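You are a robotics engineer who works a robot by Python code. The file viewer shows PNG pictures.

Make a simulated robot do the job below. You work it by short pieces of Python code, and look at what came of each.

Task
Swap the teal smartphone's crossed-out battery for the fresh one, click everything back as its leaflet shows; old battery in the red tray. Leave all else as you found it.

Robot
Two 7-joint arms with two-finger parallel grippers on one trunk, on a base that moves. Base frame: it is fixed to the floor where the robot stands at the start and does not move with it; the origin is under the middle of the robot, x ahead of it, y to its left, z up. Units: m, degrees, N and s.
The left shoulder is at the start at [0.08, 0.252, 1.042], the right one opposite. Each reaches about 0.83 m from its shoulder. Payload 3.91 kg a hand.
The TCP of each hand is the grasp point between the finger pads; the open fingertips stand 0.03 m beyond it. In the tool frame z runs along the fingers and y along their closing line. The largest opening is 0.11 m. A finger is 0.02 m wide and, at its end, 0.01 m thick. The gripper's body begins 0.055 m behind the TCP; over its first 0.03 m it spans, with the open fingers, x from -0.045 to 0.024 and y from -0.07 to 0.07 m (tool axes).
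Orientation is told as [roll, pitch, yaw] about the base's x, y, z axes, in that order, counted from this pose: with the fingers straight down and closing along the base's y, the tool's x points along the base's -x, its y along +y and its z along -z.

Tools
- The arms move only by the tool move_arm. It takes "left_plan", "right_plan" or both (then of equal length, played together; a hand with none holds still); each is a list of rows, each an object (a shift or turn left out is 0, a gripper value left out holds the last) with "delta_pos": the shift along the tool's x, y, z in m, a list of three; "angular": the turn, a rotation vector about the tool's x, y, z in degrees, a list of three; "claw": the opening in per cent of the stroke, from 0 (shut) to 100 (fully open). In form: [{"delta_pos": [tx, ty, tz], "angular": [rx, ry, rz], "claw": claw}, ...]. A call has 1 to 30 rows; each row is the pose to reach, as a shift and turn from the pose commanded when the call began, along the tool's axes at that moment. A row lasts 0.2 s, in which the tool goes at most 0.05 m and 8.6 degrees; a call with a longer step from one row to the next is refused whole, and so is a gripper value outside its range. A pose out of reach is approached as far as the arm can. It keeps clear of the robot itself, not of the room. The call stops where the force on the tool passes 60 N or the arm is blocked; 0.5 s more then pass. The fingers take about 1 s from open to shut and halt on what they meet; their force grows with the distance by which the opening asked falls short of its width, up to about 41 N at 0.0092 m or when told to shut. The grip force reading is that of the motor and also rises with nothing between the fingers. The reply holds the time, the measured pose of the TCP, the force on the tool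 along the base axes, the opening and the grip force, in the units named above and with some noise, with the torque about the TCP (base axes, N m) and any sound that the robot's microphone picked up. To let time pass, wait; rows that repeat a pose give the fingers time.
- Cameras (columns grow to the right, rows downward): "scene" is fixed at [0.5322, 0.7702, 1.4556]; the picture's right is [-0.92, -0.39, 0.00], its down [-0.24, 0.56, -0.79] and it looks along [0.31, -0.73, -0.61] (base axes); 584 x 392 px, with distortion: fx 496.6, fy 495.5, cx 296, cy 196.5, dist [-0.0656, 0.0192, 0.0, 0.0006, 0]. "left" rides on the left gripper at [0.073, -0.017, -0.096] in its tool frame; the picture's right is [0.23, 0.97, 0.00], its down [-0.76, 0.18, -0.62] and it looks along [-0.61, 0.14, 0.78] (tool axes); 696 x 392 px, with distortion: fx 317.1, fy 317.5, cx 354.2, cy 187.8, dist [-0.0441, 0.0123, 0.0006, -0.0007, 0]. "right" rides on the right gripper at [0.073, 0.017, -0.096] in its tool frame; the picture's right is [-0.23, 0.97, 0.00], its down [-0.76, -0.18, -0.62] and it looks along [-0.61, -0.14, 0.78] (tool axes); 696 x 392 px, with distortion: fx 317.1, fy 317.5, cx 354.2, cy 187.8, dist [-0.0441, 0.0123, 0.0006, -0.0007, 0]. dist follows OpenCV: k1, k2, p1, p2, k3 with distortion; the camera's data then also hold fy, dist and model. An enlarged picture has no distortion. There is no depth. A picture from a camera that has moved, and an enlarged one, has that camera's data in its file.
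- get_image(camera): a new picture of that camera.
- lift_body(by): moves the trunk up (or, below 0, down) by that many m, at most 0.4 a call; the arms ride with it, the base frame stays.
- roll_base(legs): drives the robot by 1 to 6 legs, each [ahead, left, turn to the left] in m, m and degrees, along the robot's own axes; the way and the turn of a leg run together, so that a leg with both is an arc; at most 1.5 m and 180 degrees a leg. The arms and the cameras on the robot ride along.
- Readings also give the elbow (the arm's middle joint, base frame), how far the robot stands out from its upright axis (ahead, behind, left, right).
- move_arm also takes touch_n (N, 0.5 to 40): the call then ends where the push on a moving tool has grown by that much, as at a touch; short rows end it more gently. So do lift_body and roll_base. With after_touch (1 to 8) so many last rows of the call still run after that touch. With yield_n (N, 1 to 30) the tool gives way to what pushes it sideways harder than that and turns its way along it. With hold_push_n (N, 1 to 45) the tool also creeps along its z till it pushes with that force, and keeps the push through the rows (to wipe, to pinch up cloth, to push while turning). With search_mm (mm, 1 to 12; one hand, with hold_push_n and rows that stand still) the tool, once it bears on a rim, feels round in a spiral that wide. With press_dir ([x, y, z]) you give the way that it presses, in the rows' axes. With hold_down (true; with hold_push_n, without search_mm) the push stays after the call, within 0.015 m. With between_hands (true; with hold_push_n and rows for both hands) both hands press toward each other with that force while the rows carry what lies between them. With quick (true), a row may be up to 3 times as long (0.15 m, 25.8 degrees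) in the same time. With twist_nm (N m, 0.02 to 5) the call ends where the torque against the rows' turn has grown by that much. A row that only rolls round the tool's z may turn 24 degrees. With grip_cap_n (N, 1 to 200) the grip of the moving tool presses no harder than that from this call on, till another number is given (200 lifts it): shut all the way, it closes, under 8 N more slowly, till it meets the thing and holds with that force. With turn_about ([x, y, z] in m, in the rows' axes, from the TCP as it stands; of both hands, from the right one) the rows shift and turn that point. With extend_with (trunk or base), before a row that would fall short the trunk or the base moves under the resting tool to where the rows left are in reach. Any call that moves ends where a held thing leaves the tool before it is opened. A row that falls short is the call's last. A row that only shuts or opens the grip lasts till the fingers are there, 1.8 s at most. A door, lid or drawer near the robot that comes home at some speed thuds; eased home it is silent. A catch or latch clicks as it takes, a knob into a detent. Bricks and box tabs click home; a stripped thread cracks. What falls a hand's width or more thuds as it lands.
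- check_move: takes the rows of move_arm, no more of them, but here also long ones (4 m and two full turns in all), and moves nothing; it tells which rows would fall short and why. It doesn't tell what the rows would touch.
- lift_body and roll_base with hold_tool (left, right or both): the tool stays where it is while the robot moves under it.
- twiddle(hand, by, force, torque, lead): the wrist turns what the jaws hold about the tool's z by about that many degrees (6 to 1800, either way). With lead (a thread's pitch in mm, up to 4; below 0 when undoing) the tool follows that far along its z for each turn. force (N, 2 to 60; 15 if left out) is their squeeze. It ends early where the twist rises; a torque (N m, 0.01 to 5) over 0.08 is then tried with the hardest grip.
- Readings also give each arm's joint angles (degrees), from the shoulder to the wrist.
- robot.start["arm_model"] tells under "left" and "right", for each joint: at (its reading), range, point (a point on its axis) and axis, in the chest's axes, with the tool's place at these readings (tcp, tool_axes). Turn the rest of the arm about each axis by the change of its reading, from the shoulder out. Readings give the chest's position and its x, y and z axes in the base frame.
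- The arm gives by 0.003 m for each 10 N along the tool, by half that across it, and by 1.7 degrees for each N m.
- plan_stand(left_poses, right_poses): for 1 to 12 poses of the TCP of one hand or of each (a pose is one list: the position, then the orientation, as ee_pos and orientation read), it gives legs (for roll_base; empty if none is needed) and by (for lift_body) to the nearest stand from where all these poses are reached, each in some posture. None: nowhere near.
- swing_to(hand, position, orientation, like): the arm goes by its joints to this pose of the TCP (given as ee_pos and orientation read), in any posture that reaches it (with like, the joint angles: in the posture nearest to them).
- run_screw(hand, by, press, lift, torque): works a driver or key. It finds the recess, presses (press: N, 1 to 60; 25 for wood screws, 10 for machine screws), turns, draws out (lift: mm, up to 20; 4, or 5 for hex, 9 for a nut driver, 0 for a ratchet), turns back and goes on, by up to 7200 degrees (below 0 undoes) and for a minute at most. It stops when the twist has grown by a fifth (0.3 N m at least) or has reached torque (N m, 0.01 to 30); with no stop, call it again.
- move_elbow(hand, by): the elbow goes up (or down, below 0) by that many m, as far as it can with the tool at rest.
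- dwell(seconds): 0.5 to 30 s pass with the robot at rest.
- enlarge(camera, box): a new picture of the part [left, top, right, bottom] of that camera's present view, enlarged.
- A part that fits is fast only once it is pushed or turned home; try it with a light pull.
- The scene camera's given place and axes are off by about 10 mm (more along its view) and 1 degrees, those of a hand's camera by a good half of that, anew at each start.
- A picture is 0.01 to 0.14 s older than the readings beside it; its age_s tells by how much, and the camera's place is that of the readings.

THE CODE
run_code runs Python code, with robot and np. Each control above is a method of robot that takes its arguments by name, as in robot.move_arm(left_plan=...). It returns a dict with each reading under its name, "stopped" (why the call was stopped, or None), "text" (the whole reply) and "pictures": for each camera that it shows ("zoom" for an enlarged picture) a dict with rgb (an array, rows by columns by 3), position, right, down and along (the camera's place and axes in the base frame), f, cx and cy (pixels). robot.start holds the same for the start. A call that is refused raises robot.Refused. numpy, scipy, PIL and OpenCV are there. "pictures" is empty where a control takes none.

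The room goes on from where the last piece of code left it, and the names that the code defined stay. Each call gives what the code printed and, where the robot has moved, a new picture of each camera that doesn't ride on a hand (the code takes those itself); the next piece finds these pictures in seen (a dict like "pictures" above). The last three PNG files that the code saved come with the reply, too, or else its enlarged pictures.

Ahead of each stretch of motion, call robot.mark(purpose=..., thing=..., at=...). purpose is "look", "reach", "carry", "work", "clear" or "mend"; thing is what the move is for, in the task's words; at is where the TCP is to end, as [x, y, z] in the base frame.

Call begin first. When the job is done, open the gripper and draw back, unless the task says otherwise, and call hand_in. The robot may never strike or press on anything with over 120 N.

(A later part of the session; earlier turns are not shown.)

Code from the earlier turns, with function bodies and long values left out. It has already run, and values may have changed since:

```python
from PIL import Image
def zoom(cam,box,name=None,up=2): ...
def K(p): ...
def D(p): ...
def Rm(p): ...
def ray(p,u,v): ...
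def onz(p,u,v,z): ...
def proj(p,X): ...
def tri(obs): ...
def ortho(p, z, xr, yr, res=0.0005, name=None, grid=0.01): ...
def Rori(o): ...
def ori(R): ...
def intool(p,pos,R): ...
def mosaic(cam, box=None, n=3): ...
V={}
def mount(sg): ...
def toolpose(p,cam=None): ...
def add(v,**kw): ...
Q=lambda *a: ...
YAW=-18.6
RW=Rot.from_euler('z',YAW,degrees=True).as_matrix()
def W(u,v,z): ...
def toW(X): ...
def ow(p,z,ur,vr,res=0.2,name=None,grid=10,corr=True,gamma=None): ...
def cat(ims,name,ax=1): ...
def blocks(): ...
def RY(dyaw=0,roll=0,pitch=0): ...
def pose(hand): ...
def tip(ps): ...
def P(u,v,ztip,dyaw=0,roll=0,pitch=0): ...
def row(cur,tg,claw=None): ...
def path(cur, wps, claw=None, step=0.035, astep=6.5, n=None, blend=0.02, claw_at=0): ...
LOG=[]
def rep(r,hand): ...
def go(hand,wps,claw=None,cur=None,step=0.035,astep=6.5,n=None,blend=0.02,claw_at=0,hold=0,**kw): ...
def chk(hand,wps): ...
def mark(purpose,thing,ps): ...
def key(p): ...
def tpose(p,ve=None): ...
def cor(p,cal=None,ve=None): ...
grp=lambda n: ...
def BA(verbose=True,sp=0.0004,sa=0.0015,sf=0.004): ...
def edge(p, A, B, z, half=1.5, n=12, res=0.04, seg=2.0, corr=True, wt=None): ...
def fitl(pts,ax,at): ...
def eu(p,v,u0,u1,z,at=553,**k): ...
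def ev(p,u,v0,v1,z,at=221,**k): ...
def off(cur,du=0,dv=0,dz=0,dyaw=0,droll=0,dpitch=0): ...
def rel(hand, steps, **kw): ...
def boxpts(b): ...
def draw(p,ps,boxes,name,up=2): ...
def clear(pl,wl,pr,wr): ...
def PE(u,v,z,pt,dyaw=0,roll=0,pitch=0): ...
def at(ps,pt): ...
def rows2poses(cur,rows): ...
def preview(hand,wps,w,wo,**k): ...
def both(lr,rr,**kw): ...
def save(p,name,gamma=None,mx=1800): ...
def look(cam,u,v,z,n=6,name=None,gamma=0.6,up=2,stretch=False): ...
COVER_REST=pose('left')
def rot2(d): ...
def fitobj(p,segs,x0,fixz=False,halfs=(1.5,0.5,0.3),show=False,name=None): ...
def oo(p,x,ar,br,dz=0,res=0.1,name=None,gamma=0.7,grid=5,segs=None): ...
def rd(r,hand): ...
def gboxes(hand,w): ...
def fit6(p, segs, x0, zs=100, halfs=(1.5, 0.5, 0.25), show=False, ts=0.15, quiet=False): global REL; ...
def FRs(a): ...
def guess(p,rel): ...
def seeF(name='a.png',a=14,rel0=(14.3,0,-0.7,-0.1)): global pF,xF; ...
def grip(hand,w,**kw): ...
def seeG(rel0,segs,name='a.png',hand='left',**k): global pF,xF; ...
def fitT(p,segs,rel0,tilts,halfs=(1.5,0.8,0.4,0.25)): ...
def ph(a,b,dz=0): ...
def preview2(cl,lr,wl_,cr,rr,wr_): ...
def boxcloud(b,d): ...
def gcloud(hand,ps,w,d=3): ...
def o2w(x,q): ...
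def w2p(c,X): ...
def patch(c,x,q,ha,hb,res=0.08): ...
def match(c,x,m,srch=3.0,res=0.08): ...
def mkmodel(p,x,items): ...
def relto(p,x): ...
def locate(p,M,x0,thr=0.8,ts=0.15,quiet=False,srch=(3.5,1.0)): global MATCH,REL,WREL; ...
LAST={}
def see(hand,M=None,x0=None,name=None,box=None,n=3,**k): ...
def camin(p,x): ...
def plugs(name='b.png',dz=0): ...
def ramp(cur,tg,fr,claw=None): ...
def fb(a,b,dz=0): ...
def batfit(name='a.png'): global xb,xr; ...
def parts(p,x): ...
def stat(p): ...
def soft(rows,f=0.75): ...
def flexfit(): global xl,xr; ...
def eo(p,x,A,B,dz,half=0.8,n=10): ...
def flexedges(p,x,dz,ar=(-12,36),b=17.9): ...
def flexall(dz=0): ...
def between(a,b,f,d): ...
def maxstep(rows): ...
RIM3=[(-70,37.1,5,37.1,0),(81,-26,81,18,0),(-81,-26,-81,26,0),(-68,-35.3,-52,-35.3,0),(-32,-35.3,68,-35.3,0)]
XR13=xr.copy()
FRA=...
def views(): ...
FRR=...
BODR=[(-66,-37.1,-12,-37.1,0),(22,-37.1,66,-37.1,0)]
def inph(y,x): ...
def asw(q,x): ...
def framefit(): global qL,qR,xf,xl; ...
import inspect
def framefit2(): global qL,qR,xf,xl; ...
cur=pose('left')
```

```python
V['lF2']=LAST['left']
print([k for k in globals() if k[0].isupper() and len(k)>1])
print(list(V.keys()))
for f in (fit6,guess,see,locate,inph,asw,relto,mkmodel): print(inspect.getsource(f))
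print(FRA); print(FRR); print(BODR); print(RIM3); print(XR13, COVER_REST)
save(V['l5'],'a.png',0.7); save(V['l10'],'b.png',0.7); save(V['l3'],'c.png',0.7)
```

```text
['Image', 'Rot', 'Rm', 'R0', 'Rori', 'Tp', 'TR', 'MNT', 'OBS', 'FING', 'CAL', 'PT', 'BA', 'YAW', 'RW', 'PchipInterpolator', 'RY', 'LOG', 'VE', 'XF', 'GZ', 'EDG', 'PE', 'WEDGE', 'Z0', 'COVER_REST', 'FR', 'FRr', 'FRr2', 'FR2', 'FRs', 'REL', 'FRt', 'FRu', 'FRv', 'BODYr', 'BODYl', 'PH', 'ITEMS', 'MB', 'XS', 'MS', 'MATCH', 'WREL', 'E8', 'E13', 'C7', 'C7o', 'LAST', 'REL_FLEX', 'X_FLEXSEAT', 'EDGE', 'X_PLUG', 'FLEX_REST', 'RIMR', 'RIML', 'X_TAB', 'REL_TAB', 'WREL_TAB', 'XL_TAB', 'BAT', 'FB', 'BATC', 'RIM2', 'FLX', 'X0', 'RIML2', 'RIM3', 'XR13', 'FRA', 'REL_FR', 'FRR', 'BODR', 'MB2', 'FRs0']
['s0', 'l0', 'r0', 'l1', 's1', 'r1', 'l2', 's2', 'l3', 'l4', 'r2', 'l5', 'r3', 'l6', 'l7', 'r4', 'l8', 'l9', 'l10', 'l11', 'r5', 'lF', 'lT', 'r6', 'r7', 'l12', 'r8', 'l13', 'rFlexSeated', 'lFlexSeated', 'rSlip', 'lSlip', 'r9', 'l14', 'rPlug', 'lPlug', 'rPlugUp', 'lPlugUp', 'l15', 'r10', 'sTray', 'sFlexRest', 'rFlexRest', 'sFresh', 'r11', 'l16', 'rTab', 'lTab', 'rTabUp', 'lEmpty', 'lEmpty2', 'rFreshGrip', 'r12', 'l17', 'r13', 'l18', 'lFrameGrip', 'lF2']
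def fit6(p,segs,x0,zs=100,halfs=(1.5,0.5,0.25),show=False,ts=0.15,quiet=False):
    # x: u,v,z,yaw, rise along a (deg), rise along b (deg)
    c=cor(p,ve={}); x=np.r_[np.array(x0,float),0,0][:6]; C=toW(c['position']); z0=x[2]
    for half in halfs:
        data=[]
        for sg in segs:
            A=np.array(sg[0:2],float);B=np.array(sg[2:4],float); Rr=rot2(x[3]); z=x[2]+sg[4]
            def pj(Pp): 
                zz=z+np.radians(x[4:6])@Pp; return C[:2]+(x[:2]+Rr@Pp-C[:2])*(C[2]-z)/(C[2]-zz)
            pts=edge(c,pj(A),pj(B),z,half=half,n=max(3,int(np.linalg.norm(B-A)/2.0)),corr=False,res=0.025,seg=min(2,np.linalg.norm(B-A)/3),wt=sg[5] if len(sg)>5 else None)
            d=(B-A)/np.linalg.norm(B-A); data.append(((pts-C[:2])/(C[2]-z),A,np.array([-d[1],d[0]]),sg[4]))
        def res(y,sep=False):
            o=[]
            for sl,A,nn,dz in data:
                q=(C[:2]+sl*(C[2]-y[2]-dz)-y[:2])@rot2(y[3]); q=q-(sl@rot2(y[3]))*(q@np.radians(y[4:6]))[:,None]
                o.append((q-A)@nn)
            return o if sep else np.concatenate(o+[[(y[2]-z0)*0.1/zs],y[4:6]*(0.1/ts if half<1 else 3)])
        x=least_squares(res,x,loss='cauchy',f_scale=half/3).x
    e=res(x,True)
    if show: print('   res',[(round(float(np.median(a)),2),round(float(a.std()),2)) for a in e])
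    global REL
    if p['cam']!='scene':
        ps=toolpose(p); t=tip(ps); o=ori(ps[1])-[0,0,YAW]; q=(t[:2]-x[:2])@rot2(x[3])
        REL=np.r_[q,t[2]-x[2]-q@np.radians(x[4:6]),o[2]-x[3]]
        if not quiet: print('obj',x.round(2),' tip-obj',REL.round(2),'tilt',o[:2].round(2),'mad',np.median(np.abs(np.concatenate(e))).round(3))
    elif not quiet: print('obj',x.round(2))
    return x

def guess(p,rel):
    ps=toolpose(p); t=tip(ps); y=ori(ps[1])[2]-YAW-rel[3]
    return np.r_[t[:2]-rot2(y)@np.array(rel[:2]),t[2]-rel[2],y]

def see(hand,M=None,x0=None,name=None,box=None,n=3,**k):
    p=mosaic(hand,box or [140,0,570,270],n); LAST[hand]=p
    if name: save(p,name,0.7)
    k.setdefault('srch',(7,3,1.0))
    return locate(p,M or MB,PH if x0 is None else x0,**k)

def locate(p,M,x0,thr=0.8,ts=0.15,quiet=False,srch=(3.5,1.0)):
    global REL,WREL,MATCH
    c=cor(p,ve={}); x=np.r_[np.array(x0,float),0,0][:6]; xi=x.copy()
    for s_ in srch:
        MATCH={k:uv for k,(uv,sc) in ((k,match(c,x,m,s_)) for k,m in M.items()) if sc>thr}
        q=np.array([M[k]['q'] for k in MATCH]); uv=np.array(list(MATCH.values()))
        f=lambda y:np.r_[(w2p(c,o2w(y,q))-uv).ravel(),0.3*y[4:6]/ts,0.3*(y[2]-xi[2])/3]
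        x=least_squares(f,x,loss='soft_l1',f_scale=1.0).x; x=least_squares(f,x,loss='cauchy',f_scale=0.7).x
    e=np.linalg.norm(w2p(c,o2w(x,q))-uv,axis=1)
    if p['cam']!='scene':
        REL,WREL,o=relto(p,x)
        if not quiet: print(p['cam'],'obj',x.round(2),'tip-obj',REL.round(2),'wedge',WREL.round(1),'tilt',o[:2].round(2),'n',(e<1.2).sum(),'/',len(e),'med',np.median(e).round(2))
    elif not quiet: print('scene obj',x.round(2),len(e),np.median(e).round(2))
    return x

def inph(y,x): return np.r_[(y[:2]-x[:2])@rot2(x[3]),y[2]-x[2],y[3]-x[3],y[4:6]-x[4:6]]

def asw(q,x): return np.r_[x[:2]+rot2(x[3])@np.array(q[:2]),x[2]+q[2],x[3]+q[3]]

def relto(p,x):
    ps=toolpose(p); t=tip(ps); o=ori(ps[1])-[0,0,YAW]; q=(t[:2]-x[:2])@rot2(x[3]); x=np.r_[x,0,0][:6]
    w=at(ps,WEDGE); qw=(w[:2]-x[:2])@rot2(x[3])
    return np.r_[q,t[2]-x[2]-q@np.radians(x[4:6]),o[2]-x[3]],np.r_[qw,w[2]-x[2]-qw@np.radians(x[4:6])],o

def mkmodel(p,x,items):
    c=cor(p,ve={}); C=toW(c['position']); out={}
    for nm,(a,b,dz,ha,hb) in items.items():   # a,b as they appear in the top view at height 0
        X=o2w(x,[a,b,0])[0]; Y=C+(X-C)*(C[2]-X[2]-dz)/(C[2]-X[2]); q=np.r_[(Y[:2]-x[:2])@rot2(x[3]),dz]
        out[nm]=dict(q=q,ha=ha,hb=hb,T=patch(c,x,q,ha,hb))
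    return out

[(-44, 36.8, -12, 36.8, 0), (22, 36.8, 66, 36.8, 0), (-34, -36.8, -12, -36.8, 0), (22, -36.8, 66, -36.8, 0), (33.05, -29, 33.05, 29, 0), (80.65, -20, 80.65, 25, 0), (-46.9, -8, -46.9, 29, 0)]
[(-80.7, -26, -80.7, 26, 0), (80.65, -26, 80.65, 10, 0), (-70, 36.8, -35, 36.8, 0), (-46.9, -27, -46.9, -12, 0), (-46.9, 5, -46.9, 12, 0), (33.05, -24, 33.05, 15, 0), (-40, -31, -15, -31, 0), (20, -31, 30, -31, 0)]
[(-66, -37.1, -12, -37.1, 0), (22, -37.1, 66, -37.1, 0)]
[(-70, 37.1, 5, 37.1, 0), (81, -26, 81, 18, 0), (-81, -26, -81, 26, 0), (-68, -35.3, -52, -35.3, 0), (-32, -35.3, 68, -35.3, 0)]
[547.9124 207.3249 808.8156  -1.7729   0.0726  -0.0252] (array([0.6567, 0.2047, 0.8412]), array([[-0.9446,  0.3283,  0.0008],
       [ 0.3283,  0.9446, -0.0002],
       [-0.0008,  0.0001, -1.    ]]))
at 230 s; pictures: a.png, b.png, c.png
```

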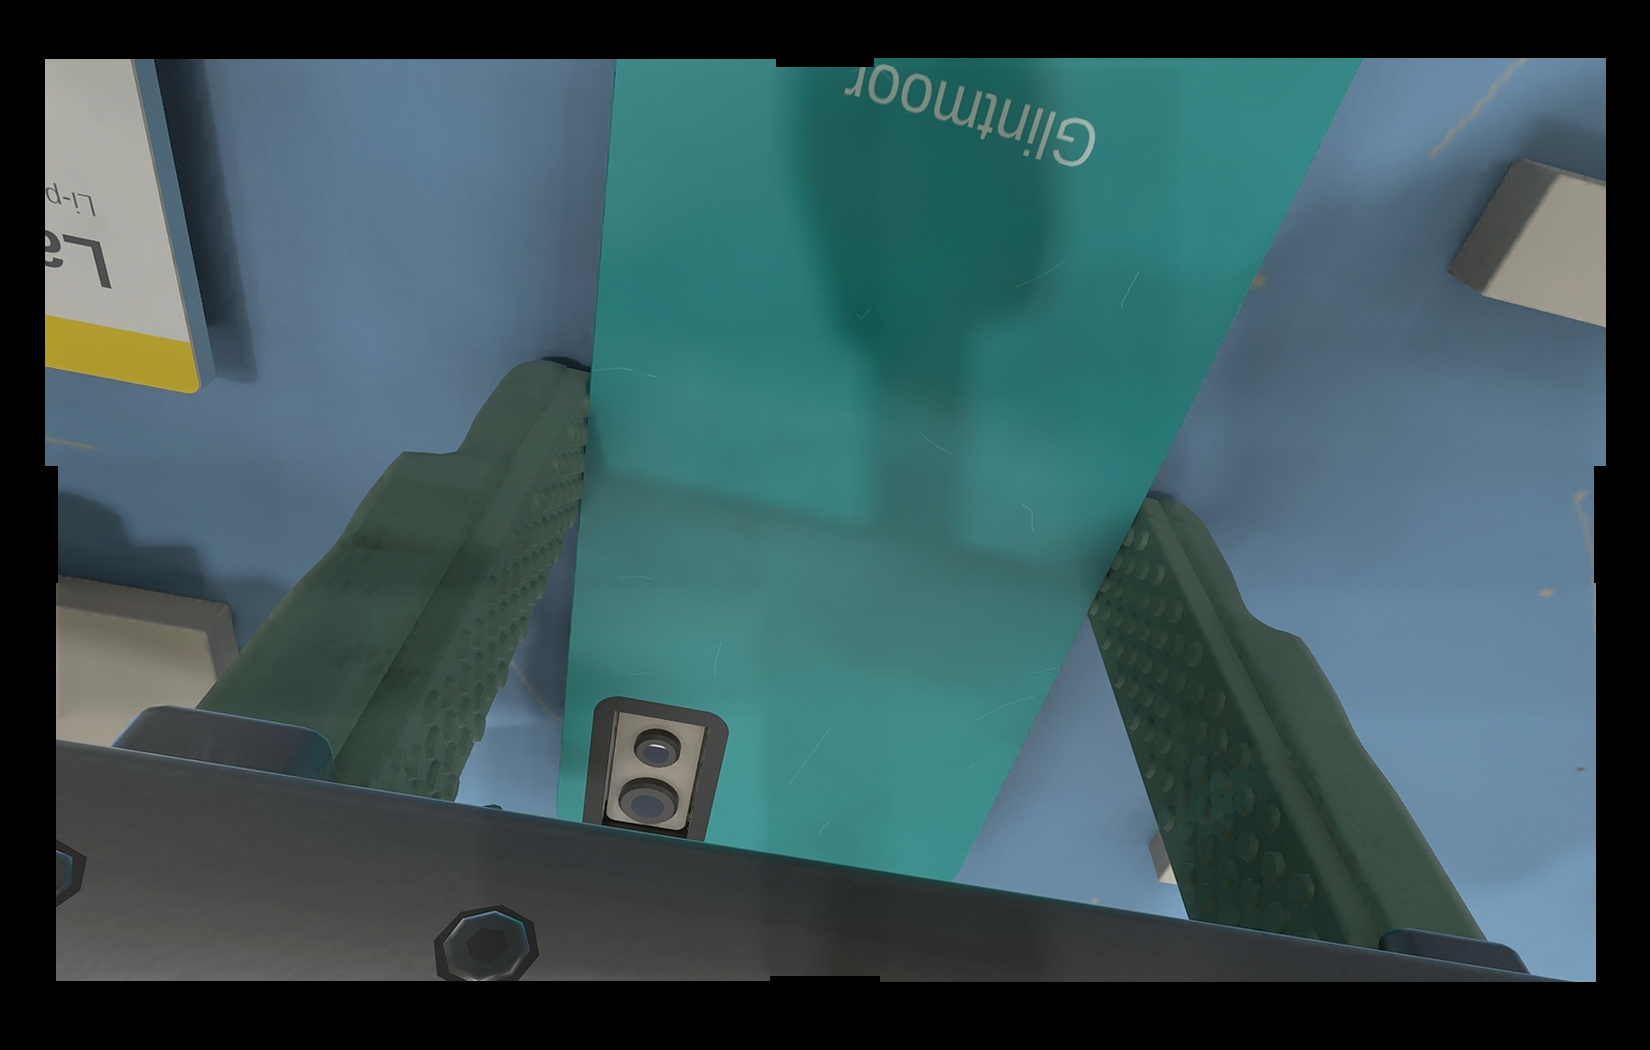

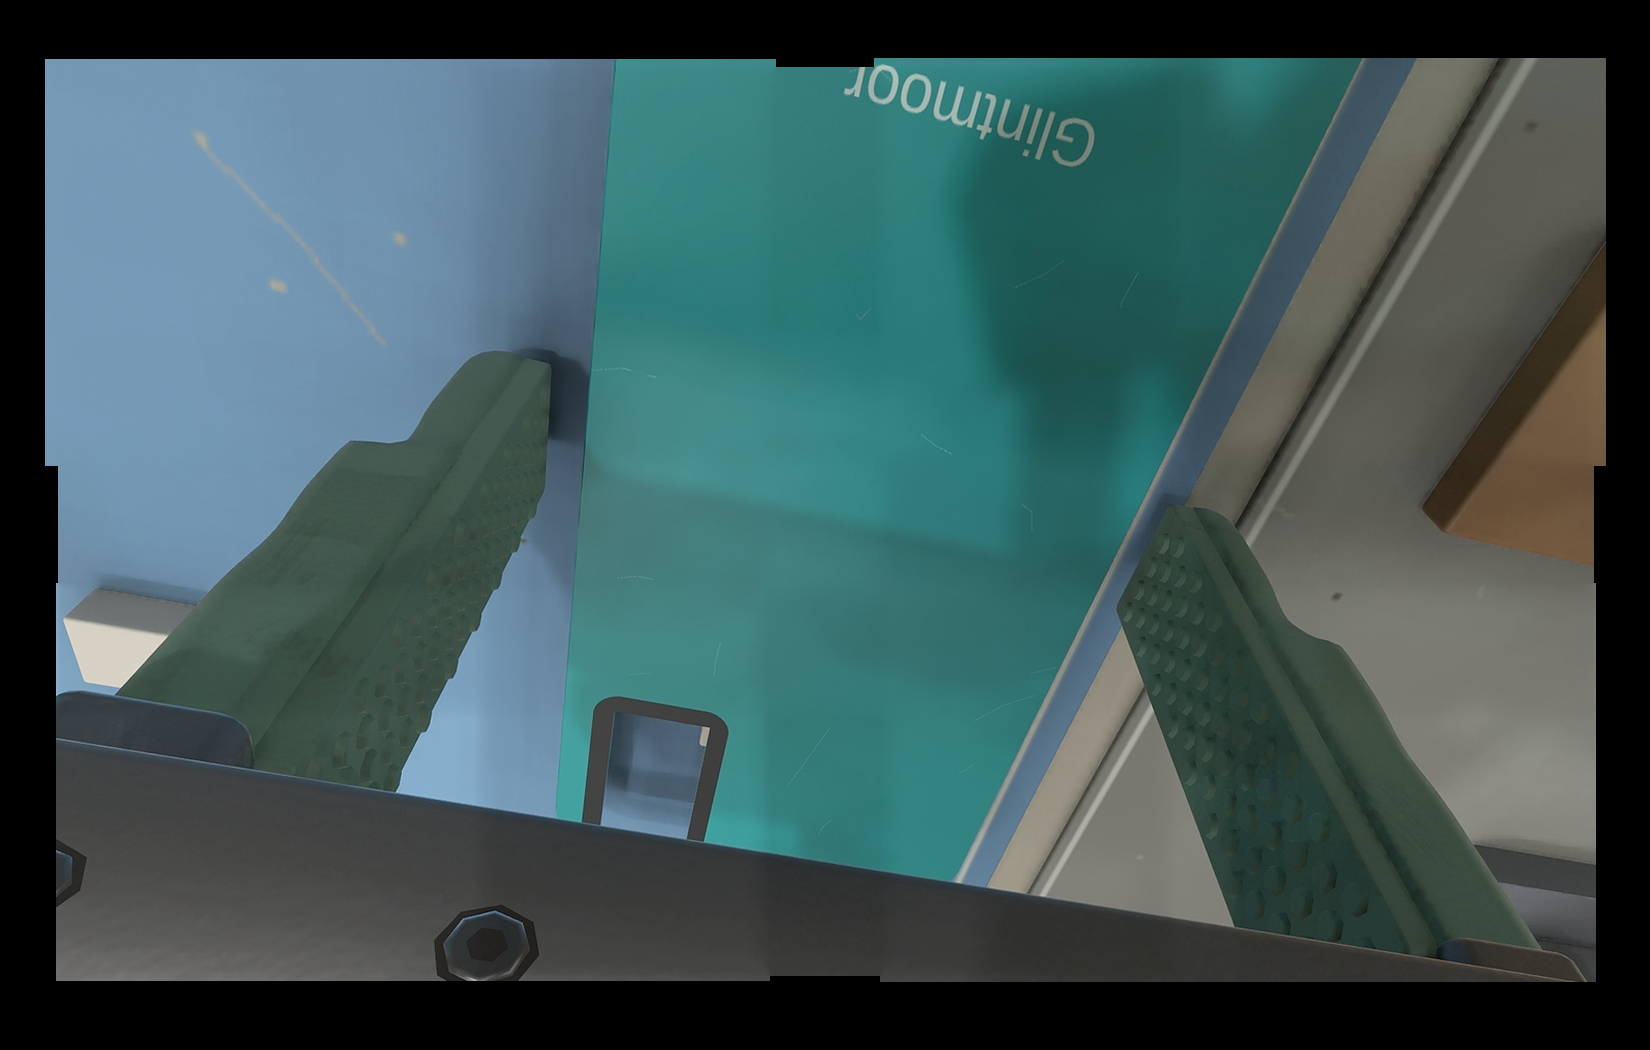

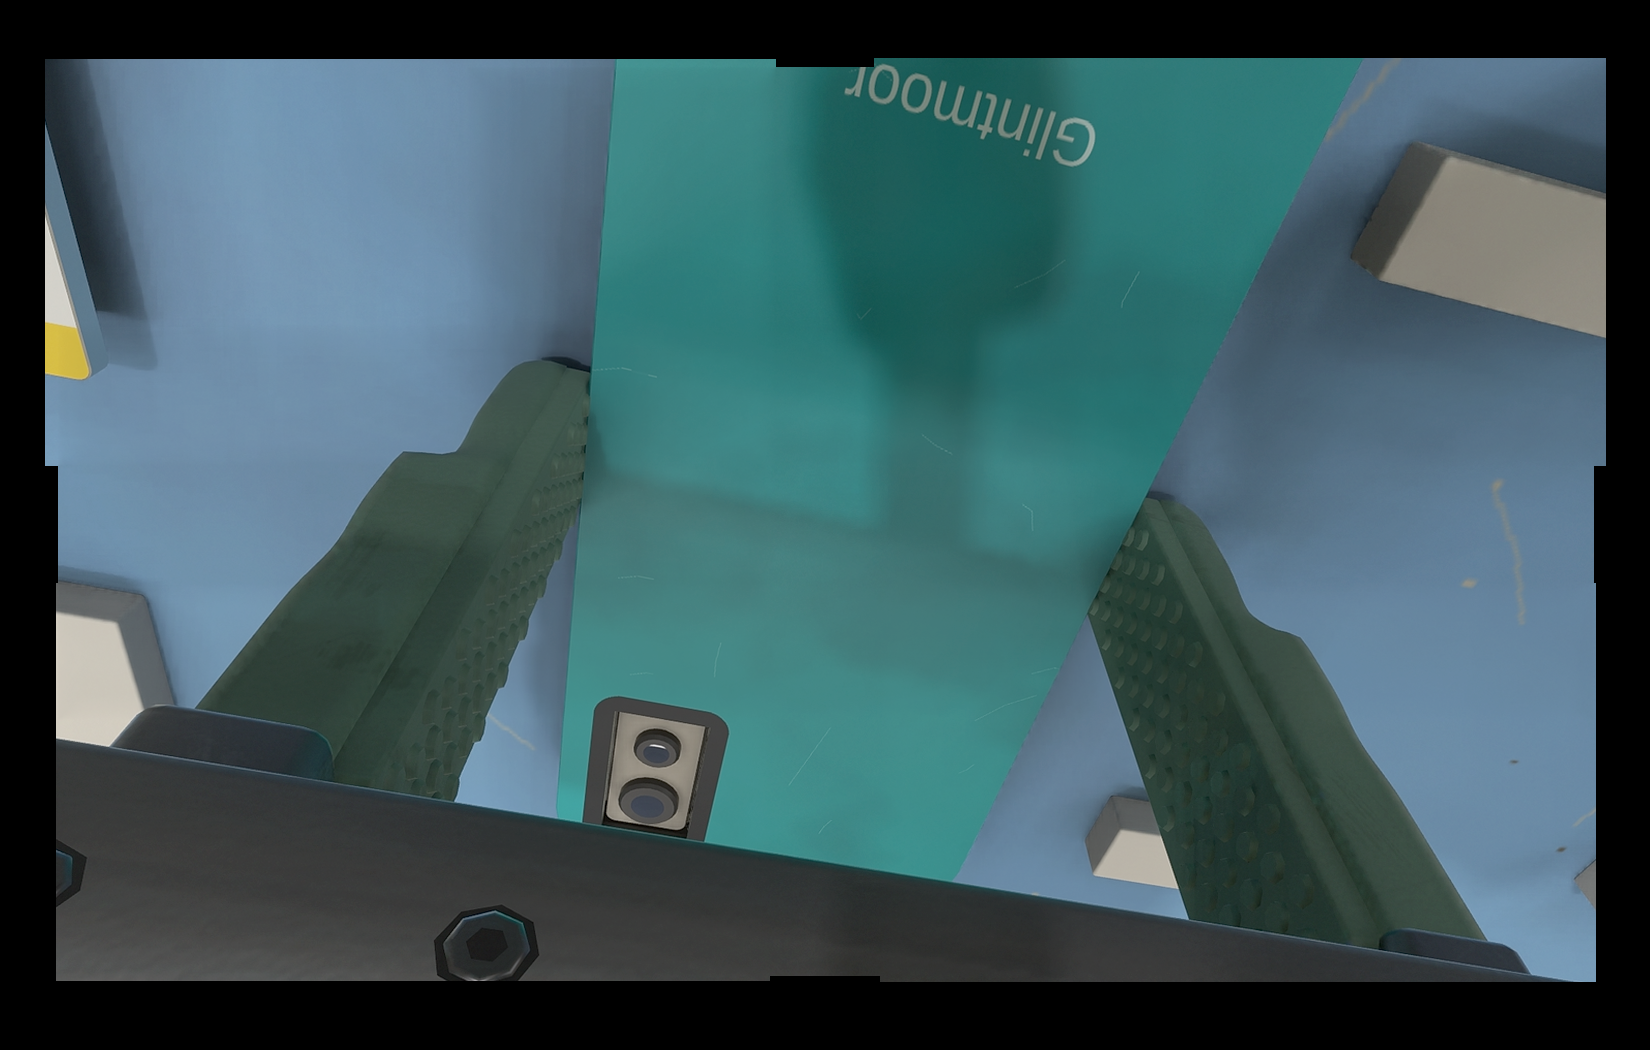

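```python
cmd=off(cur,0.9+0.5,-0.5,-15.5+0.7)
wps=[P(550.5,208,843,-1.9),P(557.1,403.5,843,-0.56),P(557.1,403.5,822,-0.56)]
rows=soft(path(cmd,wps,claw=87,step=0.042,claw_at=3,blend=0.022))
print(len(rows),maxstep(rows)); print([tip(p_).round(0).tolist() for p_ in rows2poses(cmd,rows)])
mark('reach','teal cover',P(557.1,403.5,811.2,-0.56))
r=robot.move_arm(left_plan=rows); rep(r,'left')
views()
V['r14']=LAST['right']; V['l19']=LAST['left']
```

```text
9 (np.float64(0.2839276131535199), np.float64(0.041432485895372066))
[[550.0, 208.0, 812.0], [551.0, 216.0, 840.0], [552.0, 257.0, 843.0], [554.0, 298.0, 843.0], [555.0, 340.0, 843.0], [556.0, 381.0, 843.0], [557.0, 403.0, 832.0], [557.0, 403.0, 825.0], [557.0, 403.0, 822.0]]
left t 232.2 tip [558.27 403.63 820.76] ori [-0.05  0.25 -0.7 ] | read [556.8 403.  820.7] F [ 0.8  0.4 -0.6] M [ 0.01  0.   -0.01] w 0.0869 g 0.0 stop None
    {"left joints allow a turn about the tool's z of": [10.0, -330.0]}
at 232 s; pictures: scene, l.png, r.png
```

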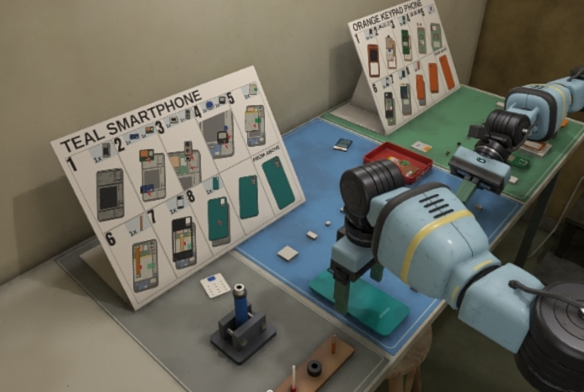

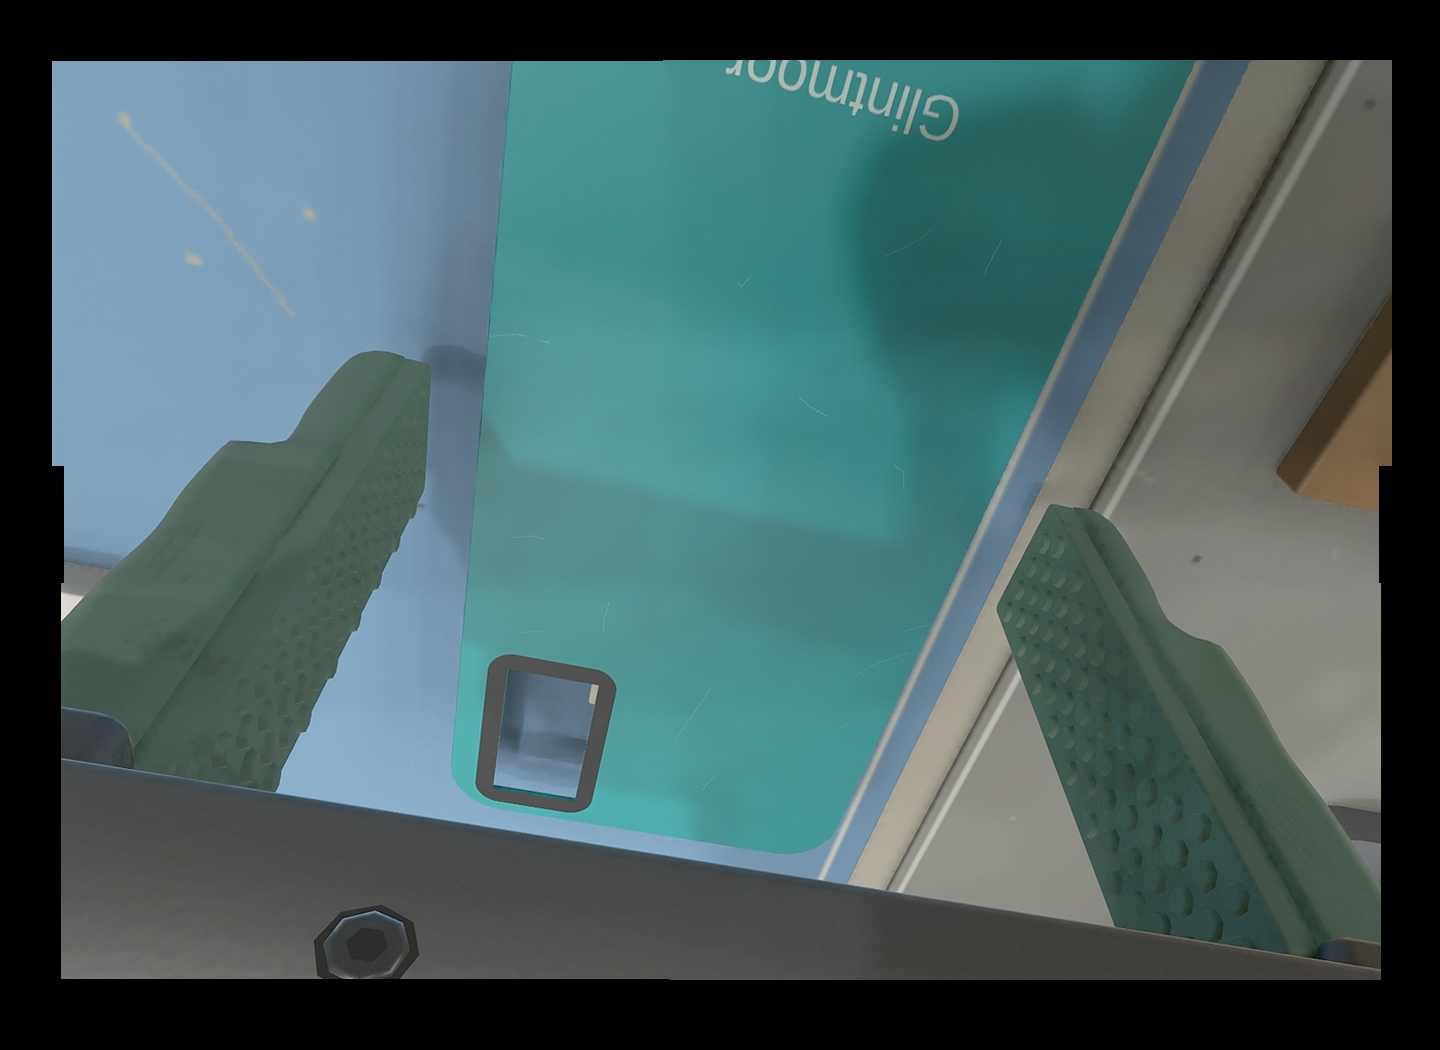

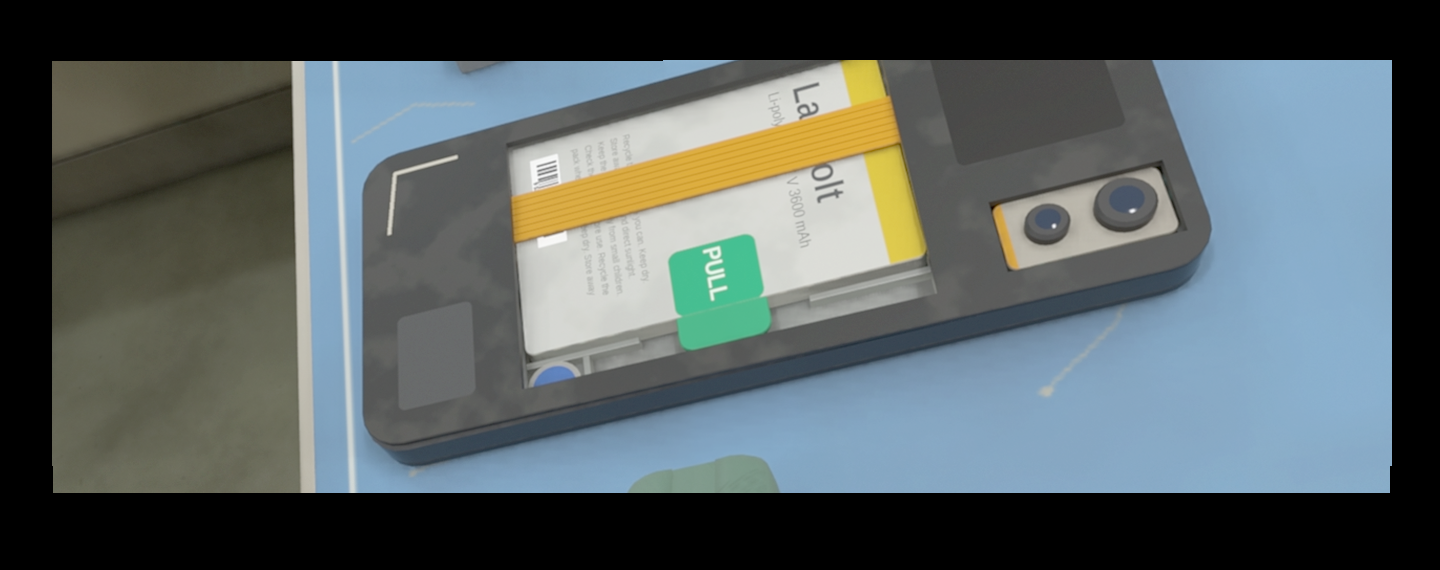

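```python
p=dict(V['r14']); p.update({k:V['r13'][k] for k in('position','right','down','along')})
FRR2=FRR[:6]+[(-40,-31,30,-31,0)]
y=fit6(p,FRR2,asw(np.array([0,0,1.35,-0.4]),XR13),halfs=(1.0,0.5,0.25),ts=0.1,quiet=True,show=True); print('frame in phone (right)',inph(y,XR13).round(2))
COV=[(-44,38.25,-14,38.25,0),(22,38.25,66,38.25,0),(-34,-38.25,-14,-38.25,0),(22,-38.25,66,-38.25,0)]
COVE=COV+[(82.8,-8,82.8,24,0)]
xc=fit6(V['l19'],COVE,[558,403.5,815.3,-0.45],halfs=(2.5,1,0.5,0.25),ts=0.3,show=True)
x10=fit6(V['l10'],COV,[558,403.5,815.3,-0.45],halfs=(1.5,0.5,0.25),ts=0.3,show=True)
x5=fit6(V['l5'],COV,guess(V['l5'],(-1,0,-4.3,0)),halfs=(1.5,0.5,0.25),ts=0.3,show=True)
a=oo(V['l19'],xc,(-60,88),(-44,44),0,0.1,segs=COVE,gamma=0.7); b=oo(V['l5'],np.r_[guess(V['l5'],(-1,0,-4.3,0))[:1],x5[1:]],(-60,88),(-44,44),0,0.1,segs=COVE,gamma=0.7)
Image.fromarray(np.hstack([a,b])).save('a.png')
save(V['r2'],'b.png',0.6); save(V['r3'],'c.png',0.6); print(V['r2']['rgb'].shape,V['r3']['rgb'].shape)
```

```text
res [(-0.01, 0.03), (-0.02, 0.06), (-0.01, 0.02), (-0.03, 0.02), (-0.08, 0.01), (0.05, 0.05), (0.0, 0.03)]
frame in phone (right) [-0.08 -0.04  1.3  -0.72  0.32  0.  ]
   res [(-0.09, 0.08), (0.04, 0.08), (0.02, 0.03), (-0.01, 0.05), (-0.0, 0.01)]
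obj [553.16 403.93 815.5   -0.2    2.08   0.16]  tip-obj [ 5.11 -0.28  5.08 -0.5 ] tilt [-0.05  0.25] mad 0.042
   res [(-0.0, 0.0), (0.0, 0.0), (0.0, 0.0), (-0.0, 0.0)]
obj [69169.05   -89.56   812.13    -0.44     0.06     0.  ]  tip-obj [-68613.7     -33.23     70.9      -0.12] tilt [ 0.01 -0.04] mad 0.0
   res [(-0.0, 0.0), (0.0, 0.0), (0.0, 0.0), (-0.0, 0.0)]
obj [-119319.92    1348.49     725.01      -2.3       -0.08       0.07]  tip-obj [119821.69   3678.96    235.98      1.7 ] tilt [-0.08 -0.01] mad 0.002
(1050, 1710, 3) (1050, 1710, 3)
at 232 s; pictures: a.png, b.png, c.png
```

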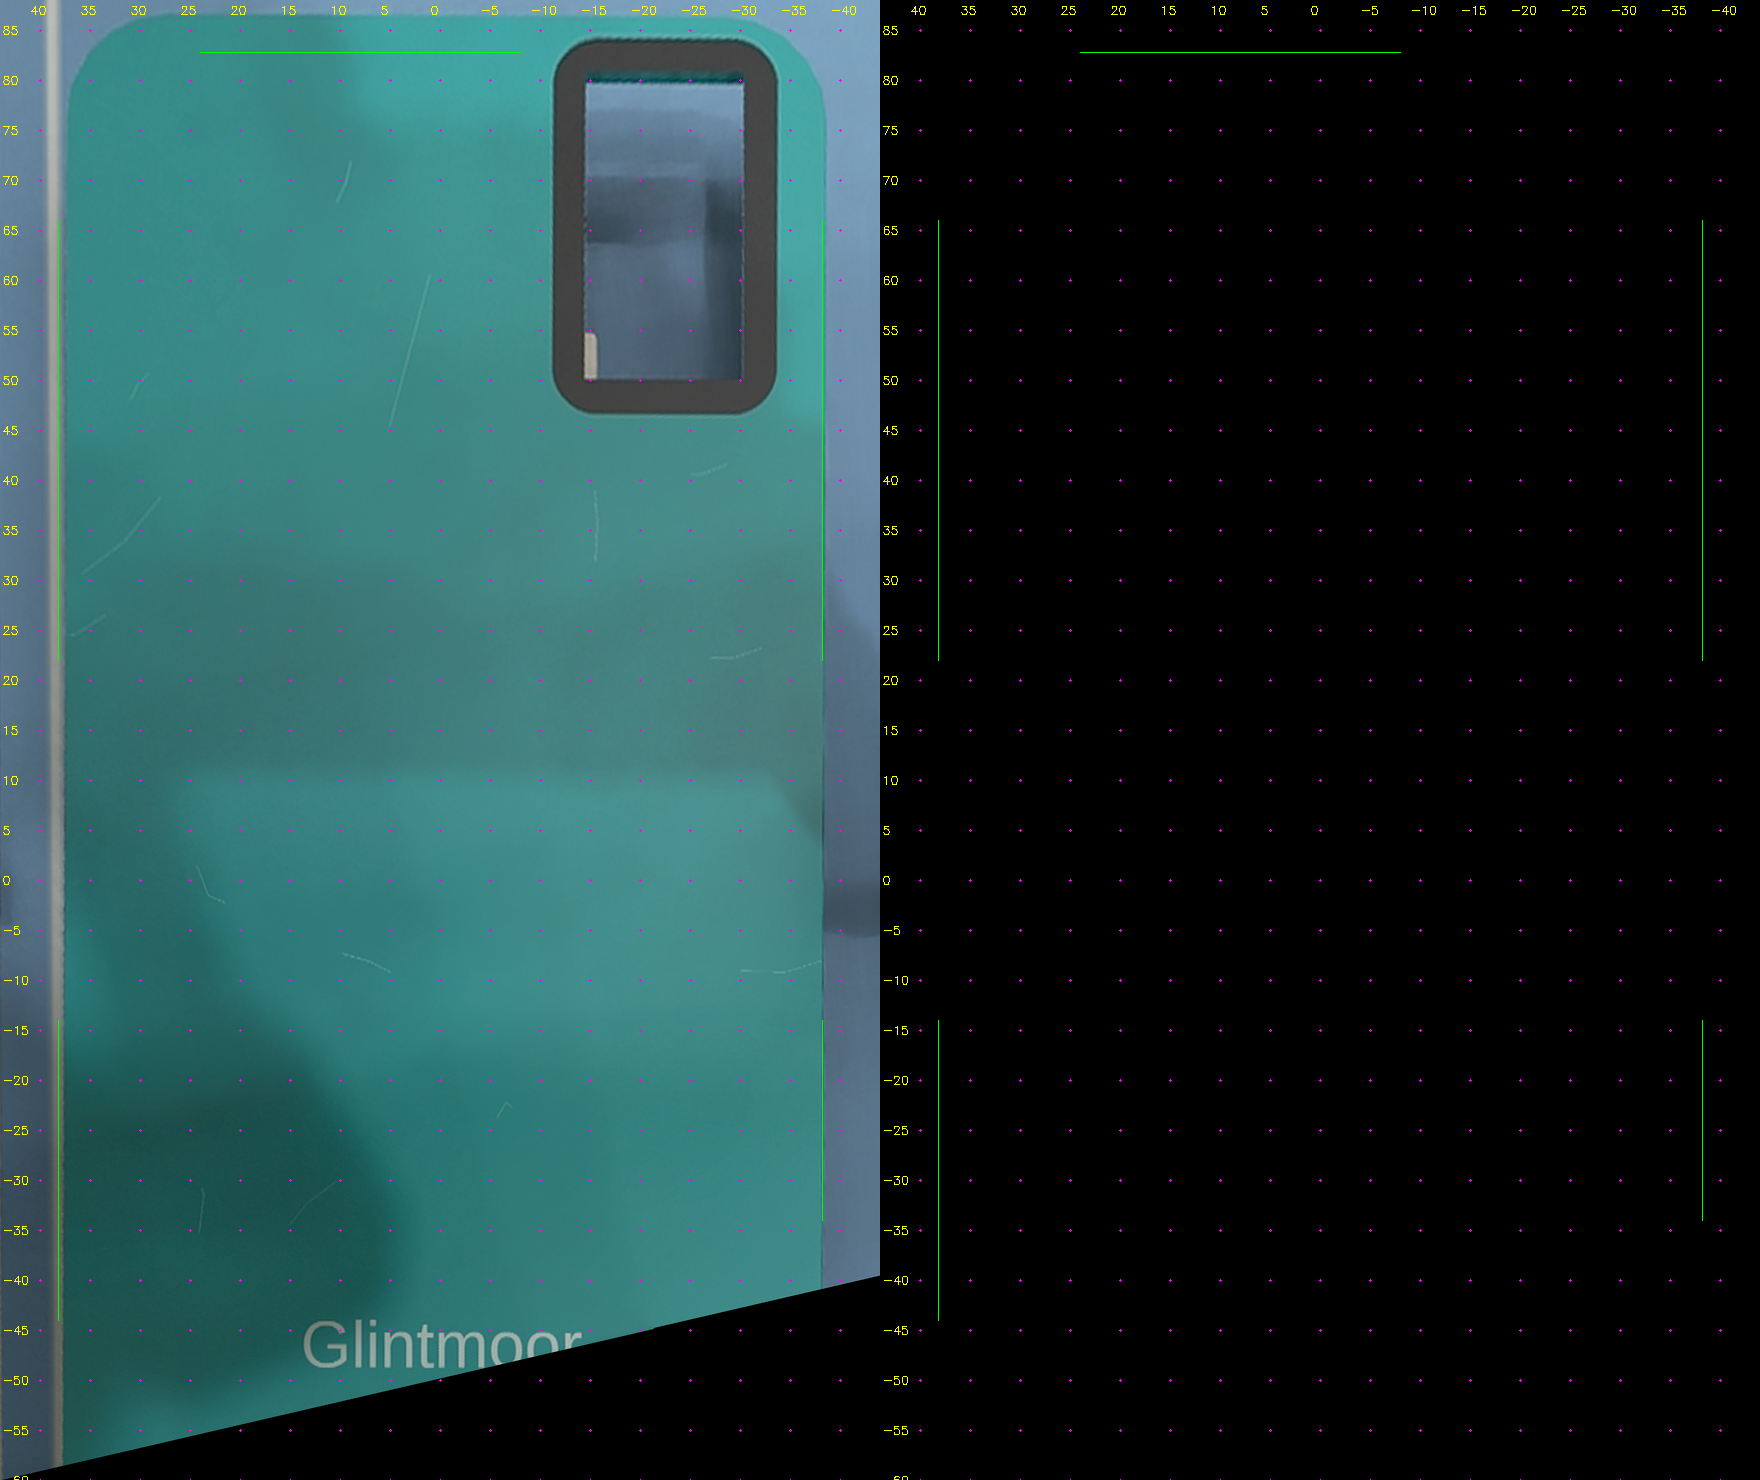

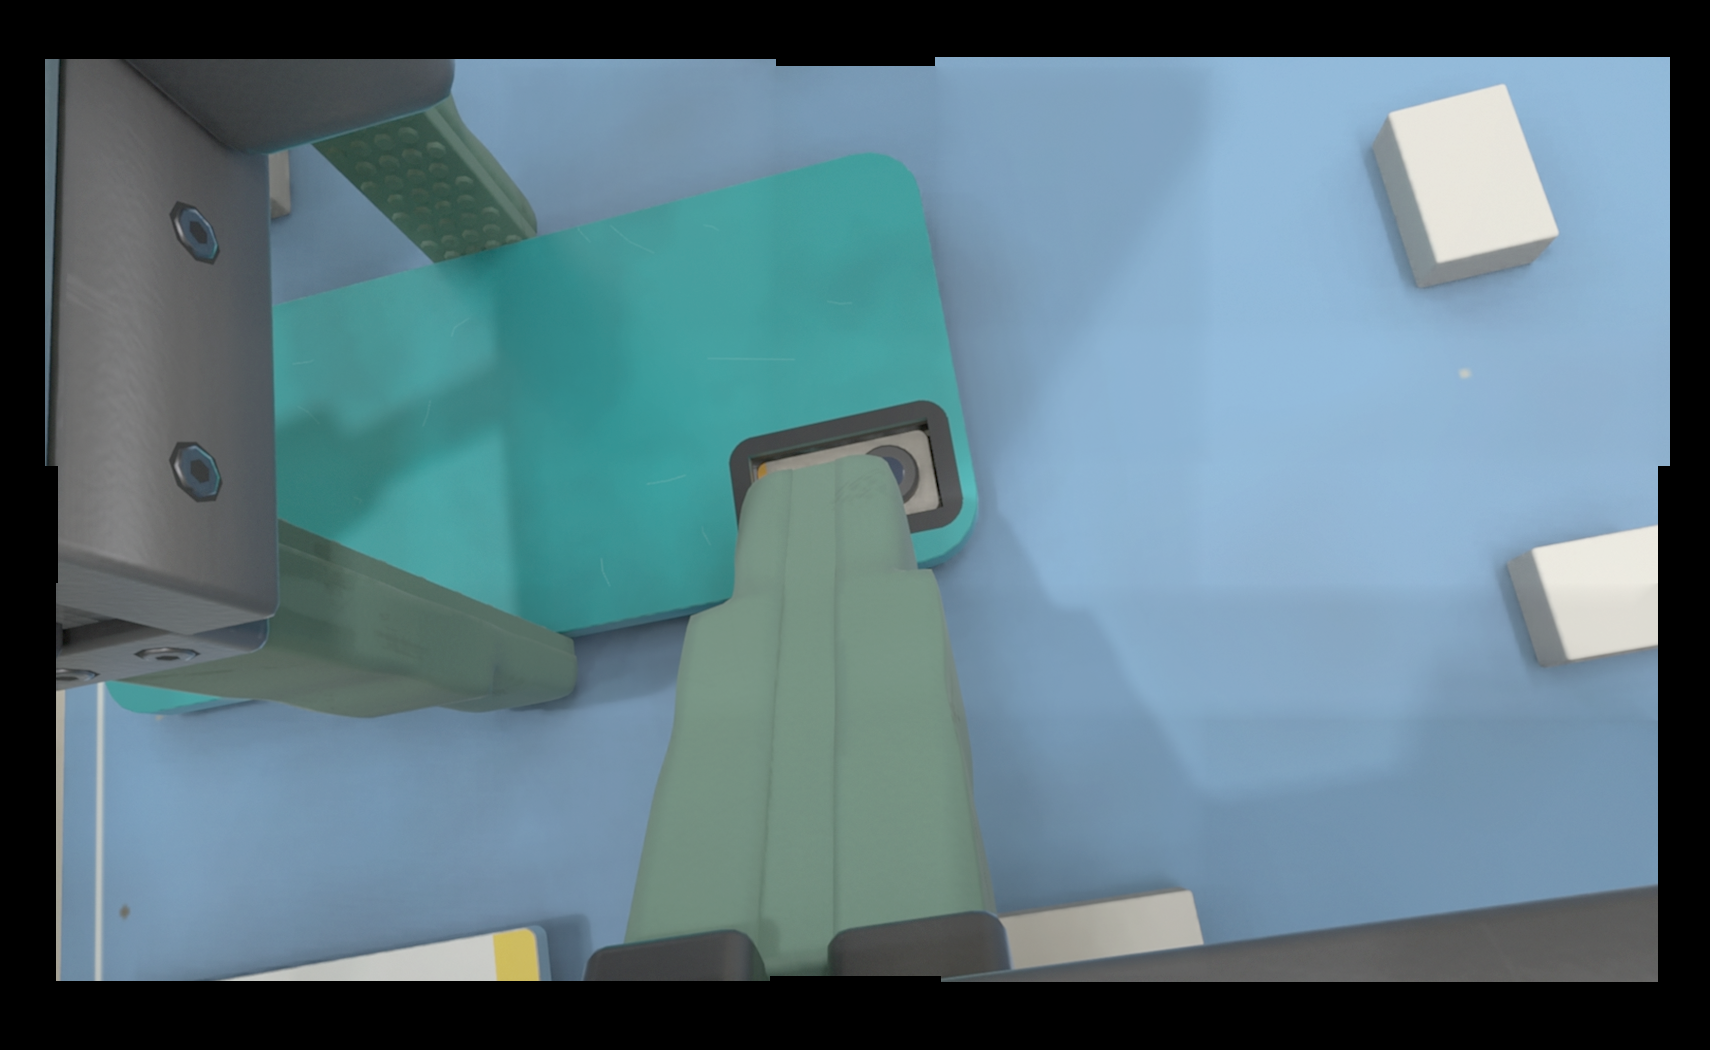

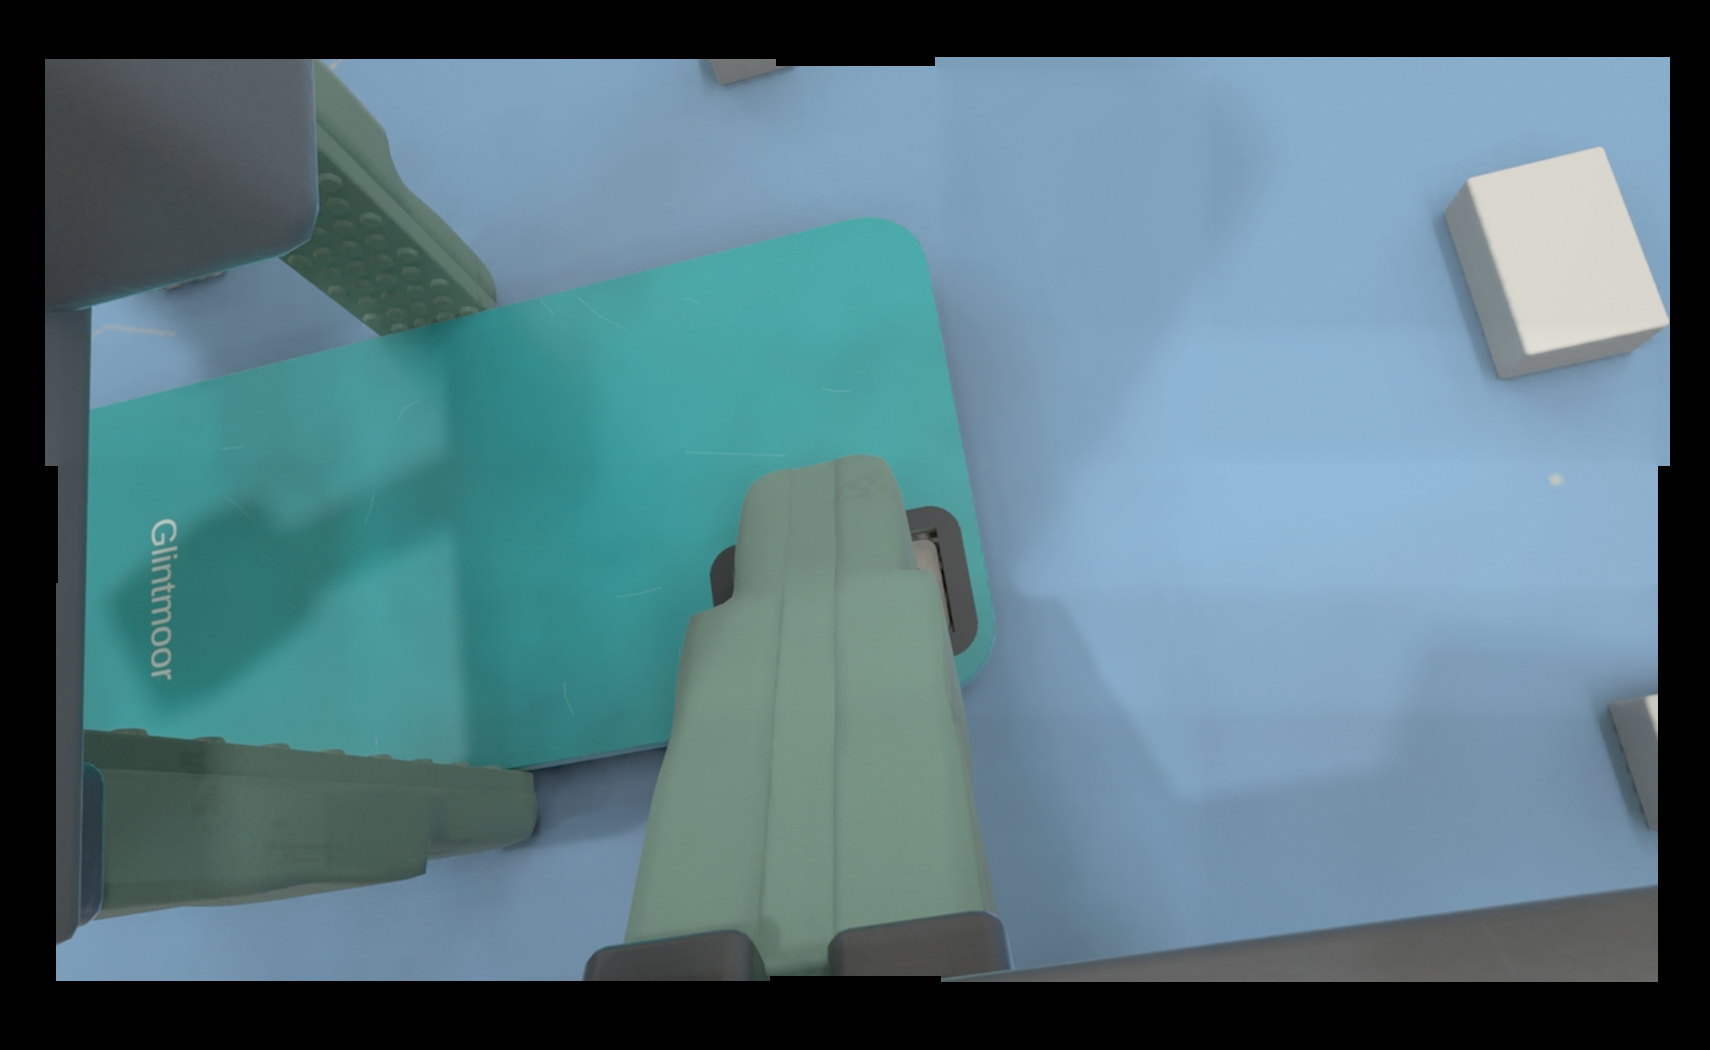

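```python
WT=(-1.0,1.6,-0.6)
COV=[(-44,38.25,-14,38.25,0,WT),(22,38.25,66,38.25,0,WT),(-34,-38.25,-14,-38.25,0,WT),(22,-38.25,66,-38.25,0,WT)]
COVE=COV+[(82.8,-8,82.8,24,0,WT)]
xc=fit6(V['l19'],COVE,[558,403.5,815.3,-0.45],halfs=(2.5,1,0.5,0.25),ts=0.1,show=True)
a=oo(V['l19'],xc,(-60,88),(-44,44),0,0.1,segs=COVE,gamma=0.7); Image.fromarray(np.asarray(a)).save('a.png')
```

```text
   res [(0.0, 0.06), (-0.0, 0.06), (0.0, 0.01), (-0.0, 0.01), (0.0, 0.01)]
obj [554.21 404.05 816.75  -0.27   0.72   0.05]  tip-obj [ 4.06 -0.4   3.96 -0.44] tilt [-0.05  0.25] mad 0.008
at 232 s; pictures: a.png
```

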